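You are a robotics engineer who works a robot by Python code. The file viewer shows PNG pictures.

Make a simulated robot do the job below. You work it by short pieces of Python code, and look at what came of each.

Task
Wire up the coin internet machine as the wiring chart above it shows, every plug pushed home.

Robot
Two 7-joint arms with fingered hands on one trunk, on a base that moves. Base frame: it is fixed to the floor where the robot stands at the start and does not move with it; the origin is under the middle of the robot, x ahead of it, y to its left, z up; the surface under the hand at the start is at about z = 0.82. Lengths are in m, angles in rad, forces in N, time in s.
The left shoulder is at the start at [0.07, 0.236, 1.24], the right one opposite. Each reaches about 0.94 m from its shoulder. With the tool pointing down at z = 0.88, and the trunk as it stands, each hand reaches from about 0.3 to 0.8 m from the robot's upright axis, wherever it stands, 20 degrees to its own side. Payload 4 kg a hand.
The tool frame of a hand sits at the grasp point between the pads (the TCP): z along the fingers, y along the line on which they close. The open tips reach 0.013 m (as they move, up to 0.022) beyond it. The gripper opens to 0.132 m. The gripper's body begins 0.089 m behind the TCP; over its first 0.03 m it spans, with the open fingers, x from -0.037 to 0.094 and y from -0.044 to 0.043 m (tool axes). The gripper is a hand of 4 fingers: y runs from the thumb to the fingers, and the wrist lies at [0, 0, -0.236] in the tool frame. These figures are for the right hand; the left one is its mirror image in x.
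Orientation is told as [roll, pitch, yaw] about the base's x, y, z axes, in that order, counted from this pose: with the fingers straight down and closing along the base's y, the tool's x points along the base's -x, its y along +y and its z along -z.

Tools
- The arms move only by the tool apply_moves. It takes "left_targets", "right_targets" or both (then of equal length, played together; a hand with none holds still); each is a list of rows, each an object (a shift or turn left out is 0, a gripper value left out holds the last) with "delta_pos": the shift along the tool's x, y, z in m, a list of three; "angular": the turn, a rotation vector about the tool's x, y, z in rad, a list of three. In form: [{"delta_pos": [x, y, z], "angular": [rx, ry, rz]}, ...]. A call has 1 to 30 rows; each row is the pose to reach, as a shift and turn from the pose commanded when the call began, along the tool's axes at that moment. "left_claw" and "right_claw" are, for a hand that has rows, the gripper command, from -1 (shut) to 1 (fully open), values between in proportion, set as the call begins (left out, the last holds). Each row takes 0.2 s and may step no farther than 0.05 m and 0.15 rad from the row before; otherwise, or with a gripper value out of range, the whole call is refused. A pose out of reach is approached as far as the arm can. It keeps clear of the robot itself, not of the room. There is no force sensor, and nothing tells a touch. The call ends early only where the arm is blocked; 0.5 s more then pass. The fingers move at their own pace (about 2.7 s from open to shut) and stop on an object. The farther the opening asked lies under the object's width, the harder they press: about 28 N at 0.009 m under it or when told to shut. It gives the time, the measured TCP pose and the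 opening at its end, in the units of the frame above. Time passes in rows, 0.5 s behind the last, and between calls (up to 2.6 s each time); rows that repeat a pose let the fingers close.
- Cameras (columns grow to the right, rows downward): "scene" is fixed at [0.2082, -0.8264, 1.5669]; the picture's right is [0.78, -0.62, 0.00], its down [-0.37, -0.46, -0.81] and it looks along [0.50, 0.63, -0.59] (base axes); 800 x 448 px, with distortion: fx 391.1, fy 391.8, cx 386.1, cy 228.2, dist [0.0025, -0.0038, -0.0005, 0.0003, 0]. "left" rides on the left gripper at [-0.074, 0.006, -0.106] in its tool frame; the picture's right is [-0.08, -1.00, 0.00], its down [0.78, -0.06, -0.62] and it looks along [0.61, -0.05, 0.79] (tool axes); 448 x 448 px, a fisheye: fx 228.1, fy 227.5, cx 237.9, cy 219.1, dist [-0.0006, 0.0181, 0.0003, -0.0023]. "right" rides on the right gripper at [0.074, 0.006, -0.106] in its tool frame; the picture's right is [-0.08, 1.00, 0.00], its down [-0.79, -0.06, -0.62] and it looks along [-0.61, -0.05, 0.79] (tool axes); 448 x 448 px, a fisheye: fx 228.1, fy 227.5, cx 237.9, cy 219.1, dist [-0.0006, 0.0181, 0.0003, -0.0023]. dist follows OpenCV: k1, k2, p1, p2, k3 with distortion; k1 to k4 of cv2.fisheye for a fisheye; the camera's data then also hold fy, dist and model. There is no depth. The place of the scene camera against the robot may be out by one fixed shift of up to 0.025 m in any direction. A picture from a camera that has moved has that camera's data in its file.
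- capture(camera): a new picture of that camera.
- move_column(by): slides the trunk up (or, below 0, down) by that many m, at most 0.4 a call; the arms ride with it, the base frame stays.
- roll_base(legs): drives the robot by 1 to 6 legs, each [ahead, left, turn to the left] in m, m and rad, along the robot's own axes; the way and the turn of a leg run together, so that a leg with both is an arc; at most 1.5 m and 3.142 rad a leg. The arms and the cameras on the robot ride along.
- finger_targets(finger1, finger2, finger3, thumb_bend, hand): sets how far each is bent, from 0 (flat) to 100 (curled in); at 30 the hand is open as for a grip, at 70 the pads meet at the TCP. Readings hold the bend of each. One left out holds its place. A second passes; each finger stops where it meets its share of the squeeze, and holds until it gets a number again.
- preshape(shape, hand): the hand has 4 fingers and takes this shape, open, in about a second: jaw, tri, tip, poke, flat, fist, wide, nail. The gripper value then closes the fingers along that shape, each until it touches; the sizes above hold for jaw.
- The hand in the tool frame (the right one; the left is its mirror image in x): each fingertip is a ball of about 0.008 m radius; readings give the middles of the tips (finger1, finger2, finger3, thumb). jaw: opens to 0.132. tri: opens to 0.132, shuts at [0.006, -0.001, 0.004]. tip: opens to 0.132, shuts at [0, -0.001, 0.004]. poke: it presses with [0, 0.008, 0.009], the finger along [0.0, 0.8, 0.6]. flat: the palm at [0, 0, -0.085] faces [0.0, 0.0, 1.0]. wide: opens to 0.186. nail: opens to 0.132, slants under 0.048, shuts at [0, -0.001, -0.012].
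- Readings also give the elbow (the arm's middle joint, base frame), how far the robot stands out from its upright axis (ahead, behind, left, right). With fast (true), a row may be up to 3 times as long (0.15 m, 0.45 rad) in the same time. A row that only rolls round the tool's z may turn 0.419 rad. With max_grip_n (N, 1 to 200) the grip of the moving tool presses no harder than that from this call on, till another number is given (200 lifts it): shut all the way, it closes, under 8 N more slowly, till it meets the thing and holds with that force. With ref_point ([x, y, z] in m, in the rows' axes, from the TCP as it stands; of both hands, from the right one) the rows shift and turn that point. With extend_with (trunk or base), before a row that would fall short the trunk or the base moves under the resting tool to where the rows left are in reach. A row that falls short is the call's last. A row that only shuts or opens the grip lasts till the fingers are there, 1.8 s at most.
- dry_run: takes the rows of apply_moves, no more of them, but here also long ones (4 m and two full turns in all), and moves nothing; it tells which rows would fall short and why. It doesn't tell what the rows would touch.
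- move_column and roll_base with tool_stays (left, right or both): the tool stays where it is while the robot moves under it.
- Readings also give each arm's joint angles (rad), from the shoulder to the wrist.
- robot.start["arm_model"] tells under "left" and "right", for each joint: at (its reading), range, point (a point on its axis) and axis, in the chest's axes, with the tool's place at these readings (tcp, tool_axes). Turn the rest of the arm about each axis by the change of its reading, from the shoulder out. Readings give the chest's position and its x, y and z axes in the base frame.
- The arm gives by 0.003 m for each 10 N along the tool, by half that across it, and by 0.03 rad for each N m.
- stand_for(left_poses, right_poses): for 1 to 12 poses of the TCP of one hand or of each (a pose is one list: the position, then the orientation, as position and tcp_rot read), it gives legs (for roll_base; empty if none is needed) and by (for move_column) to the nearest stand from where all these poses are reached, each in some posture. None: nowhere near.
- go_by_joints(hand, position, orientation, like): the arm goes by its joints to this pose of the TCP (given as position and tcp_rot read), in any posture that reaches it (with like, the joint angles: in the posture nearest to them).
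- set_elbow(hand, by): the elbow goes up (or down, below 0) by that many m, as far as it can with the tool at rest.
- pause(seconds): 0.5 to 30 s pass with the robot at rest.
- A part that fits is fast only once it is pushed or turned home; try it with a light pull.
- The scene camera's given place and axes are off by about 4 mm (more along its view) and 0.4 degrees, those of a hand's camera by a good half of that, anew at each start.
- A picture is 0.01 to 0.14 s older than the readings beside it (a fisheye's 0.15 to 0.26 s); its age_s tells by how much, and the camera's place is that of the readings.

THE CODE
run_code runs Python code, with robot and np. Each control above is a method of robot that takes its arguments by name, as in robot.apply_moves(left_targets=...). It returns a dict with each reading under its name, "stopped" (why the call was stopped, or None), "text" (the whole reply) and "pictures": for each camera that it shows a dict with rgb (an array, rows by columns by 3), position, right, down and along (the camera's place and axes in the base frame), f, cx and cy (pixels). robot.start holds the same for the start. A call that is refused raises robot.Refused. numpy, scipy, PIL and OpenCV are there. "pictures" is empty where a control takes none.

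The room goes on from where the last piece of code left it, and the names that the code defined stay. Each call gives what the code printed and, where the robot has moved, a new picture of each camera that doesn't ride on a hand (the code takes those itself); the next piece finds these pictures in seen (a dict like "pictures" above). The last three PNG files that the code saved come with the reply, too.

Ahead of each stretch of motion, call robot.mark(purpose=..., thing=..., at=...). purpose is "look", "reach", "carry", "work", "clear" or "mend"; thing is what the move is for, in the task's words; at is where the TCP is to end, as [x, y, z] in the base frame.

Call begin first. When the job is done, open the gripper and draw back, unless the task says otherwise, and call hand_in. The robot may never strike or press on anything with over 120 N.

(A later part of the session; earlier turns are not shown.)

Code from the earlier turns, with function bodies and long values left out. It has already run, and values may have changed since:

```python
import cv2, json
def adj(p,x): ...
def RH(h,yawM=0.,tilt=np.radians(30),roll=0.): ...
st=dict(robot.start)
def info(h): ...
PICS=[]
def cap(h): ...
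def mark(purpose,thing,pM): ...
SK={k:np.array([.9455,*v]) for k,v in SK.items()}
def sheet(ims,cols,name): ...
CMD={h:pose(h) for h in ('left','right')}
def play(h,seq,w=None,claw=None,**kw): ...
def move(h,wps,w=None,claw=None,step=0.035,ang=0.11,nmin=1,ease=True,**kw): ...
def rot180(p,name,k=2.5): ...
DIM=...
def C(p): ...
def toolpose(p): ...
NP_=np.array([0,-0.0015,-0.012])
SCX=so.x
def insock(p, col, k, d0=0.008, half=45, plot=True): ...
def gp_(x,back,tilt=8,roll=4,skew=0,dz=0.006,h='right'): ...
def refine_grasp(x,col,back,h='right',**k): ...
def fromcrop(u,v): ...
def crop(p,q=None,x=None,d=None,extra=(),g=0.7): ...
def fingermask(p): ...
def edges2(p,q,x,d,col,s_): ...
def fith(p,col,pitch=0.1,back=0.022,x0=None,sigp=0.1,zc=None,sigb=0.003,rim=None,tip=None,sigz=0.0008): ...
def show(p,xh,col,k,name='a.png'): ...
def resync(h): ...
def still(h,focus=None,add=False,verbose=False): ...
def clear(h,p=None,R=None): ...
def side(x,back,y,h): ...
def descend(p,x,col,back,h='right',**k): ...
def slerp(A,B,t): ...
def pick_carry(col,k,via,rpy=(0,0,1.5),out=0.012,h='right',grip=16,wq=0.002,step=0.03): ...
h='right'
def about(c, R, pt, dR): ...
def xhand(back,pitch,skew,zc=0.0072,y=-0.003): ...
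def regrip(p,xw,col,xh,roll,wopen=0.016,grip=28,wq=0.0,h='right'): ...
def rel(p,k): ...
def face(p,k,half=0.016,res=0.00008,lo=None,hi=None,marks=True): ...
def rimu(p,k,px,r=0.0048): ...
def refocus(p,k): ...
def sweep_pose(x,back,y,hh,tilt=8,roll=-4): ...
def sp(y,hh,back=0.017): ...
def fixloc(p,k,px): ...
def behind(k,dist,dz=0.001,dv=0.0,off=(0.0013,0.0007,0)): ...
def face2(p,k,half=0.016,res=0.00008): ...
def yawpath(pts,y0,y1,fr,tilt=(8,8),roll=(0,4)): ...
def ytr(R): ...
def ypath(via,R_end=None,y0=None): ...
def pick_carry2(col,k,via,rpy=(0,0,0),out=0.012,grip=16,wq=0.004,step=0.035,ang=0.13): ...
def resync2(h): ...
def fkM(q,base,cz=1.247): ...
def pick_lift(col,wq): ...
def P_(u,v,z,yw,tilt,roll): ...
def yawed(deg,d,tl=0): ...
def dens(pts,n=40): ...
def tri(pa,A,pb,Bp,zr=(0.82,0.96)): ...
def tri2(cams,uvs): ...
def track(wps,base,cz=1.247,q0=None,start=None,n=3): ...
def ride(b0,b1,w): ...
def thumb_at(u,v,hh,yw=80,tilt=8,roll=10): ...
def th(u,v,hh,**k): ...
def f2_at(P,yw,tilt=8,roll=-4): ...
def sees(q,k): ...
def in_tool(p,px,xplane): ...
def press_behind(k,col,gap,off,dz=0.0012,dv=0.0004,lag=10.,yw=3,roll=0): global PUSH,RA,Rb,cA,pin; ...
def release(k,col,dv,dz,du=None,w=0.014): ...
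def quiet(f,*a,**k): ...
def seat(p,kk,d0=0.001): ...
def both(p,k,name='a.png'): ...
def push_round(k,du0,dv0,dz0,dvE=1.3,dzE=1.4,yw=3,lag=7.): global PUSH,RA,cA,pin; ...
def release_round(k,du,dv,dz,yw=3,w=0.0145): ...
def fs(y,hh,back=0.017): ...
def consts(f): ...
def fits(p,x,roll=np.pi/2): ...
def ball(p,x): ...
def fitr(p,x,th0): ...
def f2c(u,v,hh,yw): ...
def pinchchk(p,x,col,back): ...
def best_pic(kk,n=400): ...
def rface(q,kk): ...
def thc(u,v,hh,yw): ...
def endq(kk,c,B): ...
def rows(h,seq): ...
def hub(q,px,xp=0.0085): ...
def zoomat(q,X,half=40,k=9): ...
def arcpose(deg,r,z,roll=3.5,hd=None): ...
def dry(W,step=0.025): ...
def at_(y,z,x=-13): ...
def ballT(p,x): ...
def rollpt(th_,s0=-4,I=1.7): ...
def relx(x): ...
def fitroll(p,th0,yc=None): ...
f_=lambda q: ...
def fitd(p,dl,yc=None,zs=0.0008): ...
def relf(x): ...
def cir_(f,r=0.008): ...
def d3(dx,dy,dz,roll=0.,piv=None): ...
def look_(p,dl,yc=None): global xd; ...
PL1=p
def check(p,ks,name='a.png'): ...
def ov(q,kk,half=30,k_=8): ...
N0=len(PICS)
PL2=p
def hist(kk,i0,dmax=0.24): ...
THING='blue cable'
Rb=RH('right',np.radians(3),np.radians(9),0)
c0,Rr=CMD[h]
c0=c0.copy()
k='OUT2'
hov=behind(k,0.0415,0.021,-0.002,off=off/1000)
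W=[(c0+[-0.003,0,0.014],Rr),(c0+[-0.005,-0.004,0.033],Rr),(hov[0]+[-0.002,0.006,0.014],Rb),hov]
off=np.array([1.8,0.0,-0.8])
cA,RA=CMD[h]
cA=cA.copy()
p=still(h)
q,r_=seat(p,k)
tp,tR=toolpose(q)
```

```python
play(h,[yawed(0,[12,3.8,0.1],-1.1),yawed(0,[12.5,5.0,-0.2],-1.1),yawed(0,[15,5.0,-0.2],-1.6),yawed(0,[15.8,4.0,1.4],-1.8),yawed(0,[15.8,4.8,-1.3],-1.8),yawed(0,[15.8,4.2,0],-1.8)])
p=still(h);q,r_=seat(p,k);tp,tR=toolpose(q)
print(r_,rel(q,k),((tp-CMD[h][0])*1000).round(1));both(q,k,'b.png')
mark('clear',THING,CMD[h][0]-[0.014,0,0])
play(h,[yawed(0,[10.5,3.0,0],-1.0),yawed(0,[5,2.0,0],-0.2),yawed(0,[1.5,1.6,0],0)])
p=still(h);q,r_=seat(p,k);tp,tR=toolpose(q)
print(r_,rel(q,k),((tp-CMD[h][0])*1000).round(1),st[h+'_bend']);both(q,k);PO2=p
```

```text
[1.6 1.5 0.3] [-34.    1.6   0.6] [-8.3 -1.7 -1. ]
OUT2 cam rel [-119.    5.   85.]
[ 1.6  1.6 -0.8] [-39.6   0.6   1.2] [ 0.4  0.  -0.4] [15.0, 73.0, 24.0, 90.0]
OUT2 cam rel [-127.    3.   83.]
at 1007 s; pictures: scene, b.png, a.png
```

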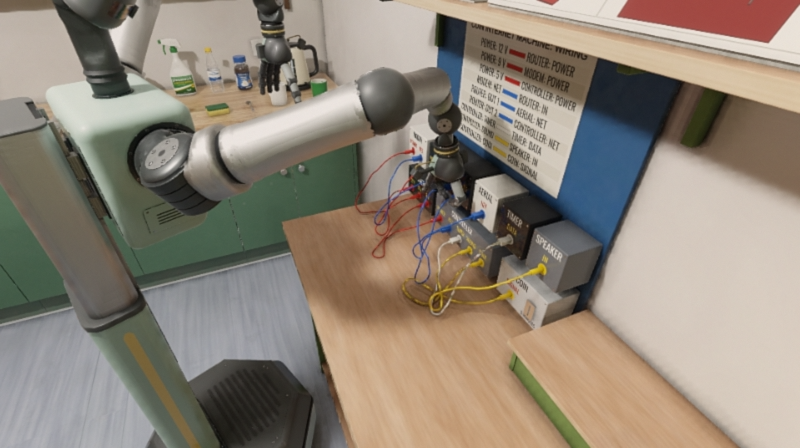

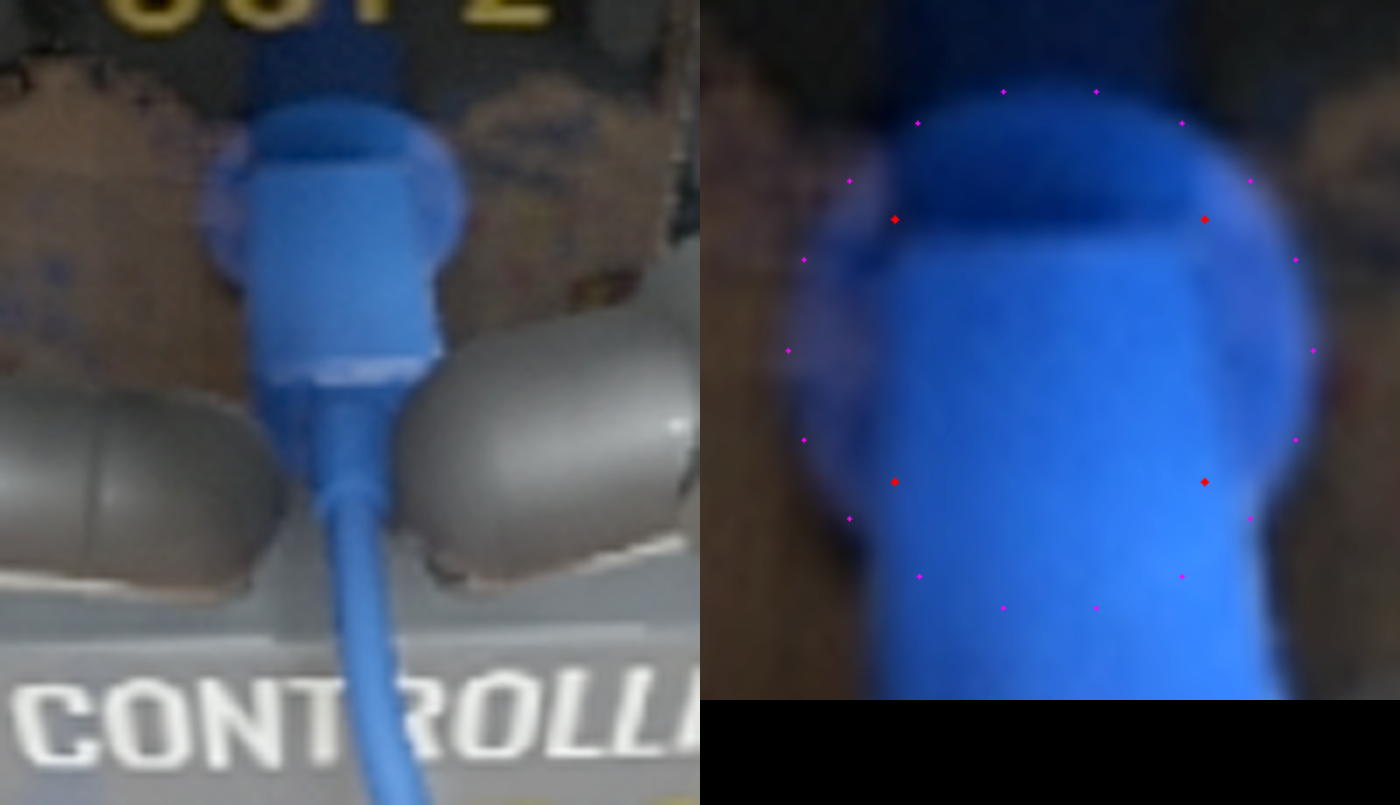

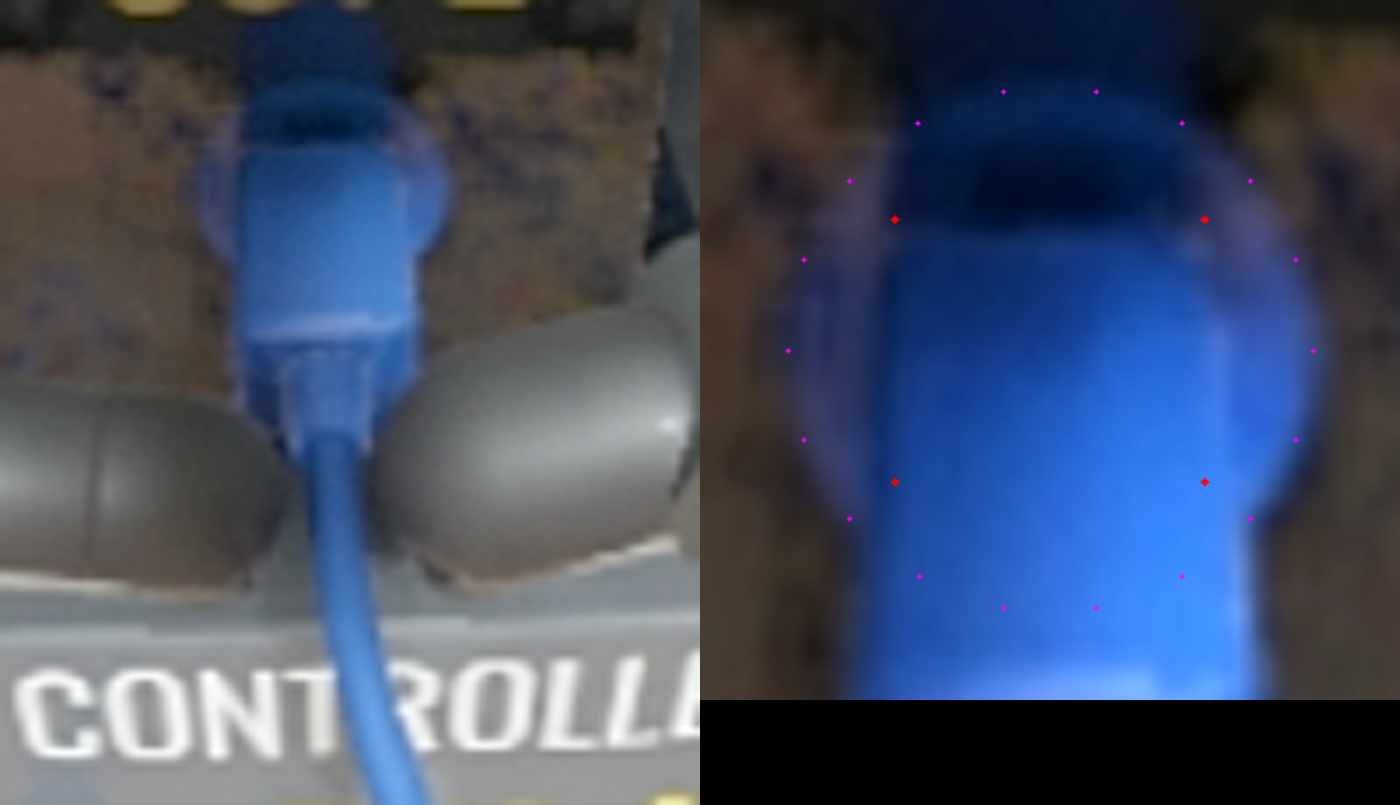

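```python
uniq=[]
for q in PICS[N0:]:
    if q.get('h')=='right' and q['tcp'][2]<1.03 and q['tcp'][0]>0.89 and q['tcp'][1]<0.12 and not any(q['rgb'] is r['rgb'] for r in uniq):uniq.append(q)
print([(q['id'],q['tcp'].round(3)) for q in uniq])
for kk in ('cPOW','cNET','cTIM','cSND','cCOIN','coin','aer','timer','rPOW'):
    print(kk,[list(map(float,seat(q,kk)[1])) for q in uniq])
qa=[q for q in uniq if q['tcp'][1]>0.06][-1];qb=uniq[-1]
ims=[ov(seat(q,kk)[0],kk,20,9) for q,kk in ((qb,'cNET'),(qa,'cTIM'),(qb,'cSND'),(qb,'cCOIN'))]
sheet([a[0] for a in ims]+[a[1] for a in ims],4,'a.png')
```

```text
6, -0.0, 0.8], [-3.7, -1.8, 0.2], [-3.9, -2.8, -0.4], [1.0, 0.0, 0.0], [1.0, 0.0, 0.0], [1.0, 0.0, 0.0], [-0.5, -0.2, 4.8], [8.5, -3.2, -0.9], [1.0, 0.0, 0.0], [4.8, -5.7, 2.5], [-3.7, -0.9, 0.7], [-4.7, -2.2, -0.1], [3.9, -1.9, -3.8], [10.7, 7.6, -2.0], [10.1, 8.2, -0.7], [6.9, 0.8, -2.8], [7.1, 1.7, -1.4], [6.3, -1.2, 0.9], [0.9, -2.5, 2.7], [1.0, -1.3, 2.9], [1.3, -0.9, 2.5], [-0.4, 0.0, -0.8], [0.7, 0.1, -0.8], [1.0, 0.4, -1.1], [0.2, 0.1, -1.4], [1.7, 0.5, -1.0], [0.9, 0.5, -1.6], [0.1, -0.0, -1.3], [1.2, -1.1, -1.8], [0.9, -0.8, -1.4], [1.3, 0.4, -1.0], [2.3, 0.4, -1.3], [1.1, 0.8, -1.0], [0.8, 0.7, -1.3], [1.1, 0.6, -0.8], [0.1, 0.1, -1.3], [1.3, 0.6, -0.3], [1.8, 0.6, -0.6], [0.6, 0.3, -0.7], [-4.0, -1.3, -1.5], [-3.7, -1.1, -1.6], [2.0, 1.9, -1.6], [-3.4, 1.0, -1.5], [-3.3, 0.4, -1.9], [2.3, 1.4, -1.6], [1.0, 0.1, -1.0], [1.0, -0.1, -1.5], [-3.1, -1.3, -0.8], [0.6, -0.0, -1.2], [1.2, -0.4, -1.6], [1.0, -0.6, -1.5], [1.0, 0.6, -1.1], [1.3, 0.5, -0.8], [1.3, 0.9, -0.7], [-2.6, -0.5, -0.0], [-3.1, -2.5, -1.7], [-2.7, -1.8, -1.5], [-3.2, 0.5, 0.6], [-2.8, -0.8, -0.4], [-2.4, -0.9, -0.3], [-2.0, -0.0, 0.3], [-2.9, -1.8, -1.4], [7.0, -2.0, -0.6], [-2.9, -0.0, 0.1], [-2.6, -2.4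, -1.4], [-2.0, -2.1, -1.2], [-3.1, -0.5, 0.8], [-2.7, -2.1, -0.5], [0.6, 0.2, -0.0], [0.8, -0.8, -0.3], [-2.8, -0.2, -0.1], [-2.0, -1.8, -0.8], [-2.8, -1.1, -0.3], [-2.6, -1.4, -0.5], [-2.2, -0.4, -0.1], [-2.5, -1.1, -0.5], [-2.5, -1.6, -0.9], [-2.6, -0.2, 0.3], [-2.8, -1.3, -0.5]]
aer [[1.0, 0.0, 0.0], [1.0, 0.0, 0.0], [1.0, 0.0, 0.0], [1.0, 0.0, 0.0], [1.0, 0.0, 0.0], [1.0, 0.0, 0.0], [1.0, 0.0, 0.0], [1.0, 0.0, 0.0], [1.0, 0.0, 0.0], [1.0, 0.0, 0.0], [1.0, 0.0, 0.0], [1.0, 0.0, 0.0], [1.0, 0.0, 0.0], [1.0, 0.0, 0.0], [1.0, 0.0, 0.0], [1.0, 0.0, -0.0], [1.0, 0.0, 0.0], [1.0, 0.0, 0.0], [1.0, 0.0, 0.0], [1.0, 0.0, 0.0], [1.0, 0.0, 0.0], [1.4, 0.3, 0.3], [1.0, 0.0, 0.0], [1.0, 0.0, 0.0], [1.0, 0.0, 0.0], [1.0, 0.0, 0.0], [1.0, 0.0, 0.0], [1.0, 0.0, 0.0], [1.0, 0.0, 0.0], [1.0, 0.0, 0.0], [1.0, 0.0, 0.0], [1.0, 0.0, 0.0], [1.0, 0.0, 0.0], [1.0, 0.0, 0.0], [1.0, 0.0, 0.0], [1.0, 0.0, 0.0], [1.0, 0.0, 0.0], [1.0, 0.0, 0.0], [1.0, 0.0, 0.0], [1.0, 0.0, 0.0], [1.0, 0.0, 0.0], [1.0, 0.0, 0.0], [1.0, 0.0, 0.0], [1.0, 0.0, 0.0], [1.0, 0.0, 0.0], [1.0, 0.0, 0.0], [1.0, 0.0, 0.0], [1.0, 0.0, 0.0], [1.0, 0.0, 0.0], [1.0, 0.0, 0.0], [1.0, 0.0, 0.0], [-3.7, 1.3, 0.4], [1.0, 0.0, 0.0], [1.0, 0.0, 0.0], [1.0, 0.0, 0.0], [1.0, 0.0, 0.0], [1.0, 0.0, 0.0], [1.0, 0.0, 0.0], [1.0, 0.0, 0.0], [1.0, 0.0, 0.0], [1.0, 0.0, 0.0], [1.0, 0.0, 0.0], [1.0, 0.0, 0.0], [1.0, 0.0, 0.0], [1.0, 0.0, 0.0], [1.0, 0.0, 0.0], [1.0, 0.0, 0.0], [1.0, 0.0, 0.0], [3.0, -0.2, -2.3], [1.0, 0.0, 0.0], [1.0, 0.0, 0.0], [1.0, 0.0, 0.0], [1.7, -1.2, -1.5], [-2.7, -3.0, -3.2], [-0.6, 0.5, -2.8], [1.0, 0.0, 0.0], [2.2, -2.1, 1.9], [1.0, 0.0, 0.0], [1.0, 0.0, 0.0], [1.0, 0.0, 0.0], [1.0, 0.0, 0.0], [-2.7, -2.6, 0.6], [-2.6, -1.6, -0.0], [-2.5, -1.3, -0.4], [-2.7, -1.4, -0.2], [-2.4, -1.1, -0.7], [4.7, 0.1, -0.2], [-2.4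, -1.2, -0.5], [-2.4, -1.5, -0.3], [-2.3, -1.5, 0.1], [7.0, 5.5, 2.6], [5.1, 5.8, 1.9], [5.2, -0.7, 2.2], [0.6, -0.9, -0.9], [0.7, -1.3, 3.2], [0.9, 0.9, -0.4], [3.9, 3.3, 1.4], [1.0, 0.1, -0.1], [4.2, 4.4, 3.5], [-0.1, -3.2, 3.1], [0.5, -3.0, -0.1], [-0.5, -3.9, 3.2], [-0.3, -1.1, 2.5], [0.2, -1.5, 1.5], [-0.2, -3.0, 3.7], [0.7, -1.2, 2.4], [-0.3, -2.8, 4.4], [0.2, -1.2, 1.8], [1.0, 0.5, -0.7], [1.3, 0.7, -1.5], [1.7, 1.6, -2.7], [1.2, 1.1, -1.8], [0.9, 0.6, -1.0], [1.2, 1.0, -1.5], [1.4, 1.3, -2.1], [0.6, -0.1, -0.0], [1.0, 0.5, -1.3], [1.5, 1.3, -2.3], [1.3, 1.5, -2.2], [1.1, 0.6, -1.4], [1.7, 2.1, -4.0], [-0.1, -3.7, 3.3], [-0.0, -4.2, 2.8], [-0.5, -2.9, 3.1]]
timer [[1.0, 0.0, 0.0], [1.0, 0.0, 0.0], [1.0, 0.0, 0.0], [1.0, 0.0, 0.0], [1.0, 0.0, 0.0], [1.0, 0.0, 0.0], [1.0, 0.0, 0.0], [1.0, 0.0, 0.0], [1.0, 0.0, 0.0], [1.0, 0.0, 0.0], [2.5, -0.1, 0.3], [1.0, 0.0, 0.0], [1.0, 0.0, 0.0], [1.0, 0.0, 0.0], [1.0, 0.0, 0.0], [1.0, 0.0, 0.0], [1.0, 0.0, 0.0], [1.0, 0.0, 0.0], [1.0, 0.0, 0.0], [1.0, 0.0, 0.0], [1.0, 0.0, 0.0], [1.0, 0.0, 0.0], [1.0, 0.0, 0.0], [1.0, 0.0, 0.0], [1.0, 0.0, 0.0], [1.0, 0.0, 0.0], [1.0, 0.0, 0.0], [1.0, 0.0, 0.0], [1.0, 0.0, 0.0], [1.0, 0.0, 0.0], [1.0, 0.0, 0.0], [1.0, 0.0, 0.0], [1.0, 0.0, 0.0], [1.0, 0.0, 0.0], [1.0, 0.0, 0.0], [1.0, 0.0, 0.0], [1.0, 0.0, 0.0], [1.0, 0.0, 0.0], [1.0, 0.0, 0.0], [1.0, 0.0, 0.0], [1.0, 0.0, 0.0], [1.0, 0.0, 0.0], [1.0, 0.0, 0.0], [1.0, 0.0, 0.0], [1.0, 0.0, 0.0], [1.0, 0.0, 0.0], [1.0, 0.0, 0.0], [1.0, 0.0, 0.0], [1.0, 0.0, 0.0], [1.0, 0.0, 0.0], [1.0, 0.0, 0.0], [1.0, 0.0, 0.0], [1.0, 0.0, 0.0], [1.0, 0.0, 0.0], [1.0, 0.0, 0.0], [1.0, 0.0, 0.0], [1.0, 0.0, 0.0], [1.0, 0.0, 0.0], [1.0, 0.0, 0.0], [1.0, 0.0, 0.0], [1.0, 0.0, 0.0], [0.8, 1.9, -2.2], [0.5, -0.9, -0.6], [4.1, 0.7, -1.1], [6.8, -2.4, -3.9], [2.0, -0.0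, -0.1], [2.9, 3.7, -3.0], [5.3, 1.7, 3.3], [0.6, -4.1, 5.3], [0.9, -2.7, 5.4], [1.8, 0.7, 4.2], [6.9, 1.5, 1.2], [-1.4, -4.5, 3.5], [2.5, -0.9, 5.5], [2.4, 0.6, 6.6], [3.1, -0.3, 3.3], [2.4, 2.9, 2.7], [1.1, 1.6, -1.9], [1.2, 6.0, 0.2], [1.7, 5.0, -1.1], [1.2, 9.1, 0.6], [5.0, -0.7, -1.6], [8.5, 2.1, 2.1], [1.3, 1.9, 2.1], [3.0, 0.1, 2.5], [3.9, 0.4, -0.1], [0.7, -1.4, -0.3], [-1.0, -1.9, -0.2], [5.4, -3.5, 4.4], [5.6, -3.6, 2.5], [1.5, -1.5, 0.1], [1.6, -0.6, -0.3], [2.0, -1.0, 0.2], [1.2, -1.7, 0.7], [1.9, -0.9, -1.0], [1.4, -1.6, 0.3], [1.1, -2.3, 0.5], [0.5, -10.0, 0.9], [0.9, -1.4, 0.9], [-2.7, -1.4, 2.0], [-2.8, -2.3, 3.0], [-2.4, -0.5, 0.7], [-2.8, -3.0, 3.7], [-2.7, -2.6, 2.9], [-2.9, -2.6, 3.4], [-2.5, -1.4, 1.3], [-2.5, -2.0, 2.0], [-2.2, -1.7, -0.2], [1.0, 0.0, 0.0], [1.0, 0.0, 0.0], [1.0, 0.0, 0.0], [1.0, 0.0, 0.0], [1.0, 0.0, 0.0], [-1.9, -0.4, 0.3], [-2.0, -0.6, 0.3], [-2.6, 0.5, 0.0], [-2.0, 0.4, -0.1], [1.0, 0.0, 0.0], [1.0, 0.0, 0.0], [-2.4, 0.1, -0.2], [-3.1, -2.7, 4.1], [-3.0, -2.4, 5.1], [-2.8, -2.1, 3.7], [-3.1, -2.9, 5.2]]
rPOW [[1.0, 0.0, 0.0], [1.0, 0.0, 0.0], [1.0, 0.0, 0.0], [1.0, 0.0, 0.0], [1.0, 0.0, 0.0], [1.0, 0.0, 0.0], [1.0, 0.0, 0.0], [1.0, 0.0, 0.0], [1.0, 0.0, 0.0], [1.0, 0.0, 0.0], [1.0, 0.0, 0.0], [1.0, 0.0, 0.0], [1.0, 0.0, 0.0], [1.0, 0.0, 0.0], [1.0, 0.0, 0.0], [1.0, 0.0, 0.0], [1.0, 0.0, 0.0], [1.0, 0.0, 0.0], [1.0, 0.0, 0.0], [1.0, 0.0, 0.0], [1.0, 0.0, 0.0], [1.0, 0.0, 0.0], [1.0, 0.0, 0.0], [1.0, 0.0, 0.0], [1.0, 0.0, 0.0], [1.0, 0.0, 0.0], [1.0, 0.0, 0.0], [1.0, 0.0, 0.0], [1.0, 0.0, 0.0], [1.0, 0.0, 0.0], [1.0, 0.0, 0.0], [1.0, 0.0, 0.0], [1.0, 0.0, 0.0], [1.0, 0.0, 0.0], [1.0, 0.0, 0.0], [1.0, 0.0, 0.0], [1.0, 0.0, 0.0], [1.0, 0.0, 0.0], [1.0, 0.0, 0.0], [1.0, 0.0, 0.0], [1.0, 0.0, 0.0], [1.0, 0.0, 0.0], [1.0, 0.0, 0.0], [1.0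, 0.0, 0.0], [1.0, 0.0, 0.0], [1.0, 0.0, 0.0], [1.0, 0.0, 0.0], [1.0, 0.0, 0.0], [1.0, 0.0, 0.0], [1.0, 0.0, 0.0], [1.0, 0.0, 0.0], [1.0, 0.0, 0.0], [1.0, 0.0, 0.0], [1.0, 0.0, 0.0], [1.0, 0.0, 0.0], [1.0, 0.0, 0.0], [1.0, 0.0, 0.0], [1.0, 0.0, 0.0], [1.0, 0.0, 0.0], [1.0, 0.0, 0.0], [1.0, 0.0, 0.0], [1.0, 0.0, 0.0], [1.0, 0.0, 0.0], [1.0, 0.0, 0.0], [1.0, 0.0, 0.0], [1.0, 0.0, 0.0], [1.0, 0.0, 0.0], [1.0, 0.0, 0.0], [1.0, 0.0, 0.0], [1.0, 0.0, 0.0], [1.0, 0.0, 0.0], [1.0, 0.0, 0.0], [1.0, 0.0, 0.0], [1.0, 0.0, 0.0], [1.0, 0.0, 0.0], [1.0, 0.0, 0.0], [1.0, 0.0, 0.0], [1.0, 0.0, 0.0], [1.0, 0.0, 0.0], [1.0, 0.0, 0.0], [1.0, 0.0, 0.0], [1.0, 0.0, 0.0], [1.0, 0.0, 0.0], [1.0, 0.0, 0.0], [1.0, 0.0, 0.0], [1.0, 0.0, 0.0], [1.0, 0.0, 0.0], [1.0, 0.0, 0.0], [1.0, 0.0, 0.0], [1.0, 0.0, 0.0], [1.0, 0.0, 0.0], [1.0, 0.0, 0.0], [1.0, 0.0, 0.0], [1.0, 0.0, 0.0], [1.0, 0.0, 0.0], [1.0, 0.0, 0.0], [1.0, 0.0, 0.0], [1.0, 0.0, 0.0], [1.0, 0.0, 0.0], [-5.2, -2.2, -0.2], [-5.0, -2.2, -0.1], [-4.7, 0.3, -1.8], [5.9, -2.7, 0.9], [-4.9, -1.9, -0.5], [6.3, 3.4, -2.1], [6.0, -0.9, -0.2], [0.3, 2.4, -1.2], [1.0, 0.0, 0.0], [1.0, 0.0, 0.0], [1.0, 0.0, 0.0], [1.0, 0.0, 0.0], [1.0, 0.0, 0.0], [1.0, 0.0, 0.0], [0.0, -2.7, 3.2], [1.0, 0.0, 0.0], [0.5, 0.2, 1.1], [0.7, -0.6, 1.7], [2.2, 1.0, 0.6], [1.5, 1.0, 0.5], [1.3, -0.4, 0.9], [0.7, 0.5, 2.7], [-4.9, -2.1, -0.5], [1.3, -0.8, 1.2], [0.5, -0.0, 2.4]]
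at 1007 s; pictures: a.png
```

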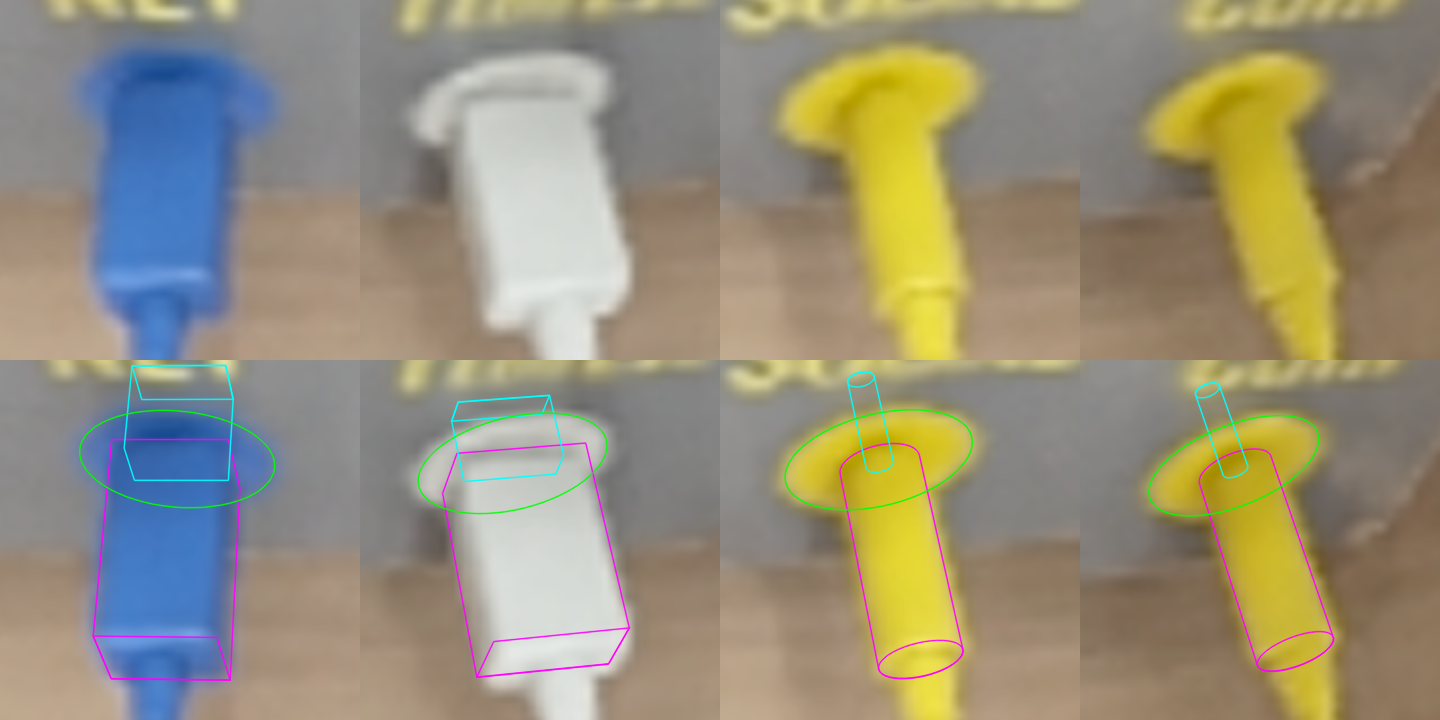

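```python
old={id(q['rgb']) for q in PICS[:PL2['id']]}
rec=[q for q in uniq if id(q['rgb']) not in old];print(len(rec),[q['tcp'][1].round(3) for q in rec],DIM['w'])
for kk in ('cPOW','cNET','cTIM','cSND','cCOIN'):
    print(kk,' '.join('%.1f'%seat(q,kk)[1][0] for q in rec))
def orig(i): return PICS[i]
ims=[]
for i,kk in ((237,'cTIM'),(335,'timer'),(331,'timer')):
    q,r_=seat(PICS[i],kk);print(i,kk,r_);ims.append(cv2.resize(quiet(face2,q,kk),(480,480)))
ims2=[ov(seat(PICS[i],kk)[0],kk,30,8)[1] for i,kk in ((324,'cTIM'),(228,'timer'),(243,'cTIM'))]
sheet(ims+ims2,3,'a.png')
```

```text
11 [np.float64(0.083), np.float64(0.083), np.float64(0.084), np.float64(0.086), np.float64(0.087), np.float64(0.087), np.float64(0.087), np.float64(0.028), np.float64(0.03), np.float64(0.032), np.float64(0.031)] {'L': 0.0258, 'W': 0.0165, 'H': 0.0097, 'Lm': 0.009, 'Wm': 0.012, 'Hm': 0.0045, 'round': False}
cPOW 0.3 0.5 0.4 0.5 0.3 0.6 0.1 -3.9 -3.6 -3.7 -4.2
cNET 0.6 1.0 0.9 0.7 1.1 1.9 1.2 0.6 0.8 0.9 0.8
cTIM -0.8 1.9 1.8 -3.8 -3.9 2.1 2.0 2.3 2.1 2.9 2.5
cSND -4.0 -3.7 0.4 1.1 1.5 1.0 1.2 0.9 0.9 1.4 3.2
cCOIN -3.7 -3.2 -3.5 -3.2 -3.7 -3.5 1.3 0.8 1.6 -3.6 -3.7
237 cTIM [ 1.4 -1.1  0.7]
335 timer [ 0.9 -1.4  0.9]
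331 timer [ 1.1 -2.3  0.5]
at 1007 s; pictures: a.png
```

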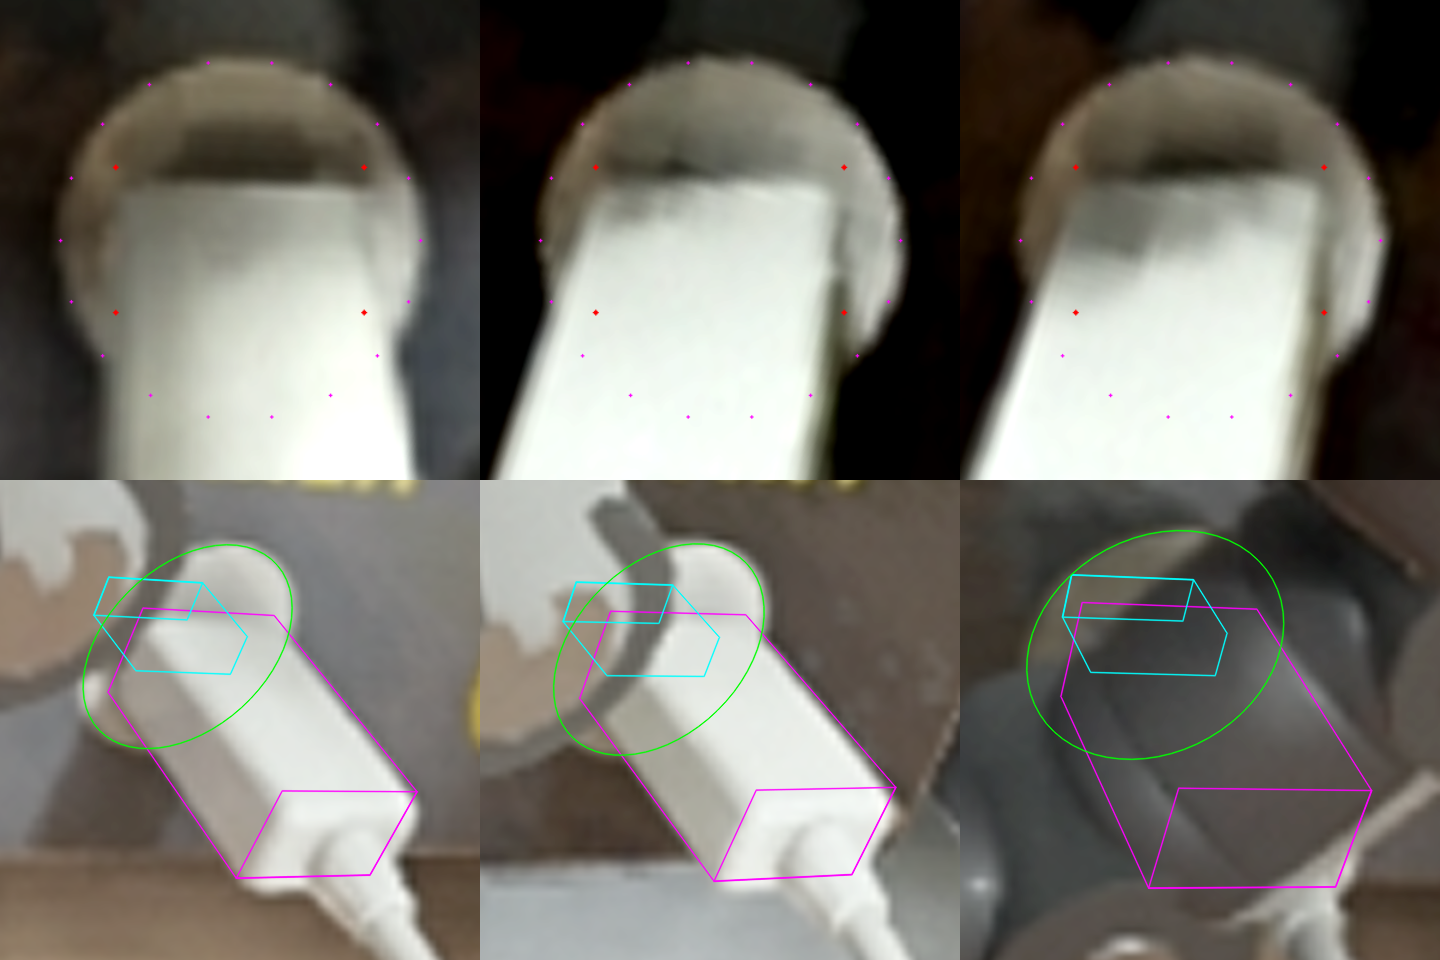

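```python
c0,Rr=CMD[h];c0=c0.copy()
L3=(np.array([0.878,0.078,1.046]),RH(h,0,np.radians(2),0))
W1=[(c0+[-0.003,0,0.014],Rr),(c0+[-0.008,0.002,0.04],Rr)]
mark('clear',THING,L3[0]);move(h,W1,step=0.016,ease=False)
assert dry([L3]).startswith('every')
move(h,[L3],step=0.008,claw=1.0,nmin=10)
p=still(h);rot180(p,'b.png',2.4);PL3=p;info(h)
check(p,['rIN','OUT1','OUT2','cTIM'],'c.png')
ims=[ov(seat(p,kk)[0],kk,24,10) for kk in ('rIN','OUT1','OUT2')]
sheet([a[0] for a in ims]+[a[1] for a in ims],3,'a.png')
```

```text
right t 1010.9 M [0.8783 0.0784 1.0464] rpy [ 0.004  -0.037   0.0022] w 0.1319 bend [2.0, 30.0, 0.0, 26.0] q [ 2.11  0.59 -2.19  1.31 -1.37  0.47  1.01] elb [ 0.6403 -0.1106  1.3787]
rIN [1.8 3.  0.4] dist 0.209
OUT1 [ 2.9  5.5 -1.1] dist 0.201
OUT2 [ 1.9  2.7 -1.2] dist 0.208
cTIM [ 2.4 -1.4  1.9] dist 0.319
at 1011 s; pictures: scene, b.png, c.png, a.png
```

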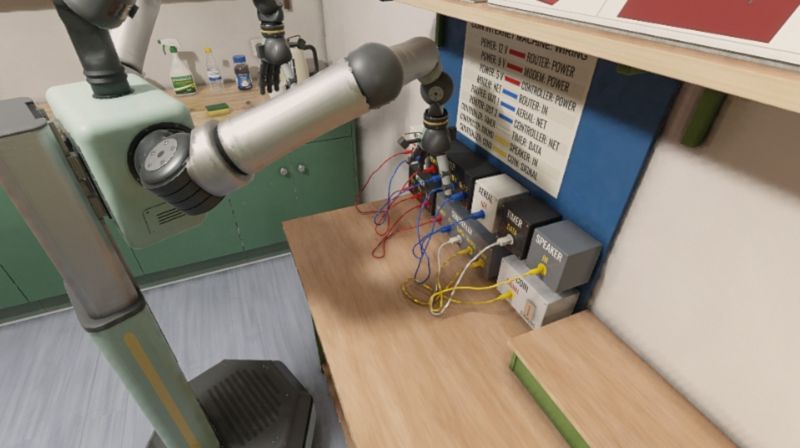

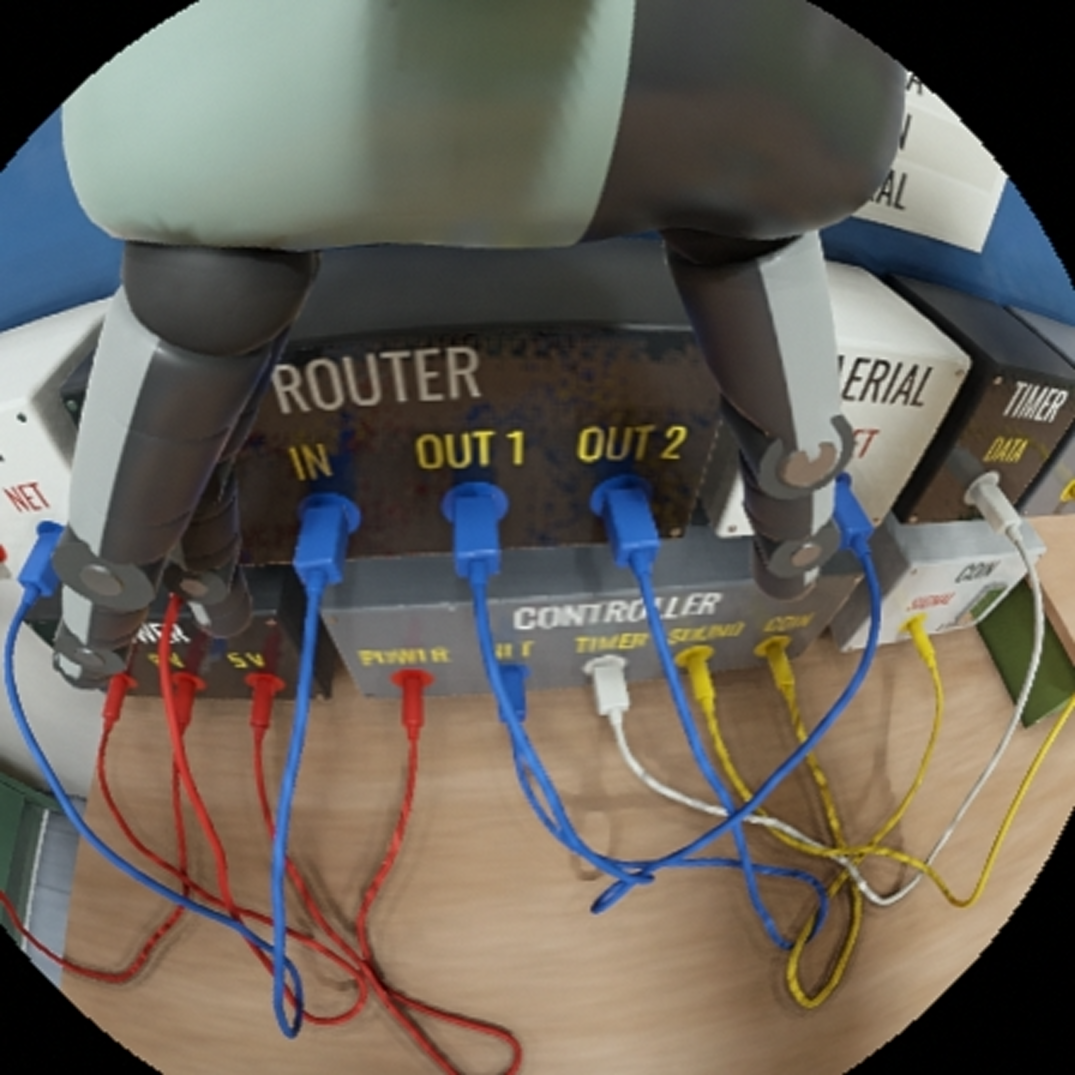

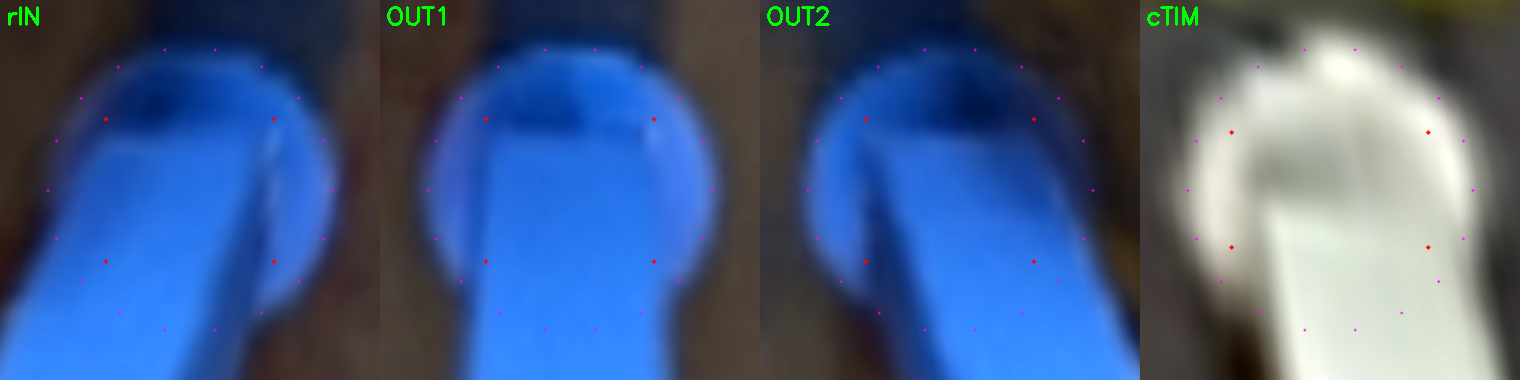

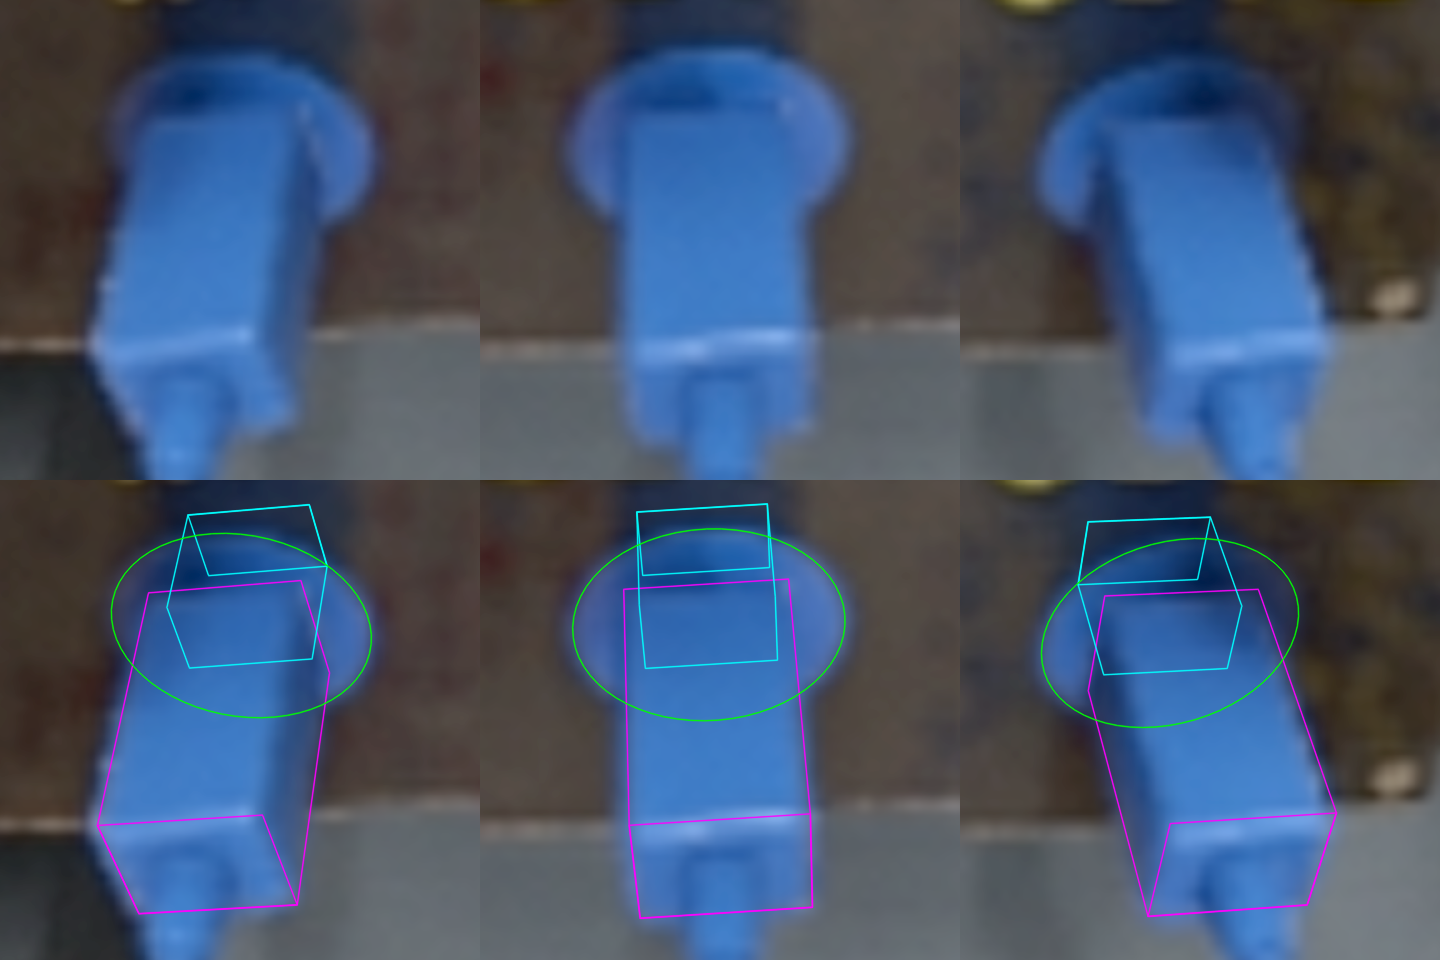

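```python
qs=[PL3,rec[0],rec[2],rec[6],PL1]
ims=[ov(seat(q,'cTIM')[0],'cTIM',16,9) for q in qs]
sheet([a[0] for a in ims]+[a[1] for a in ims],5,'a.png')
ps_=adj(cap('scene'),SCX);sheet([zoomat(ps_,SK['cTIM']-[0.012,0,0],16,20),zoomat(ps_,SK['timer']-[0.012,0,0],16,20)],2,'b.png')
```

```text
at 1011 s; pictures: a.png, b.png
```

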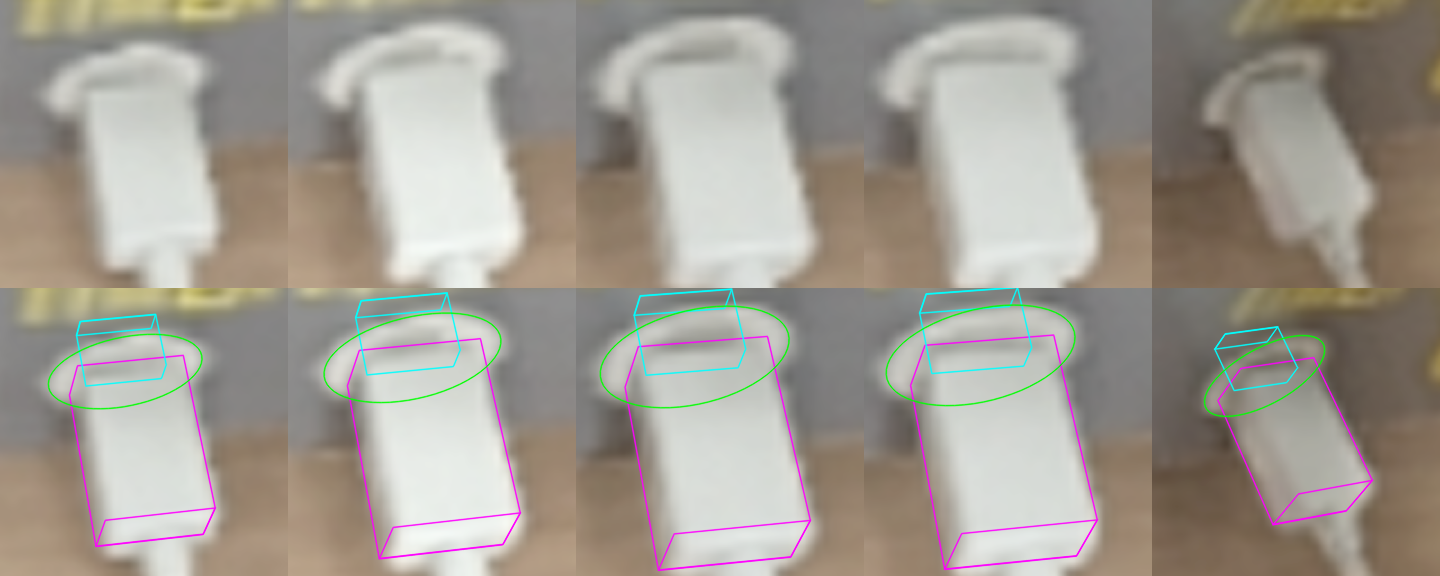

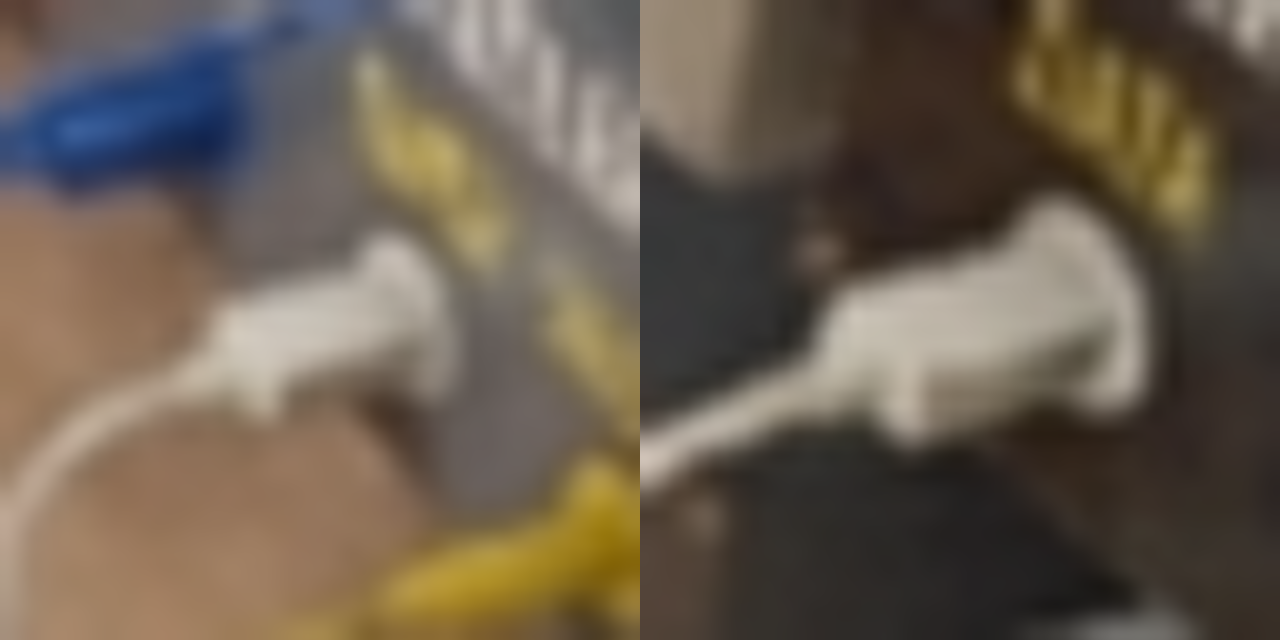

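```python
L4=(np.array([0.872,-0.225,1.048]),RH(h,0,np.radians(2),0))
W=[(np.array([0.868,-0.07,1.056]),L4[1]),L4]
print(dry(W,0.04));assert dry(W,0.04).startswith('every')
mark('look','yellow cable',L4[0]);move(h,W,step=0.04)
p=still(h);rot180(p,'b.png',2.4);PL4=p;info(h)
check(p,['timer','spk','coin','cCOIN'],'c.png')
ims=[ov(seat(p,kk)[0],kk,24,10) for kk in ('timer','spk','coin')]
sheet([a[0] for a in ims]+[a[1] for a in ims],3,'a.png')
```

```text
every row is in reach
right t 1013.9 M [ 0.8724 -0.2244  1.0473] rpy [ 0.004  -0.036   0.0032] w 0.1319 bend [2.0, 30.0, 0.0, 26.0] q [ 2.38  1.04 -2.5   1.21 -1.48  0.4   0.38] elb [ 0.5726 -0.263   1.3574]
timer [ 1.5 -0.3 -0.3] dist 0.209
spk [ 2.   1.1 -1.8] dist 0.213
spk cam rel [-145.   63.  143.]
coin [ 0.5 -0.2 -0.5] dist 0.314
coin cam rel [-145.   -2.  278.]
cCOIN [-3.6 -0.8 -1. ] dist 0.338
cCOIN cam rel [-146. -127.  278.]
at 1014 s; pictures: scene, b.png, c.png, a.png
```

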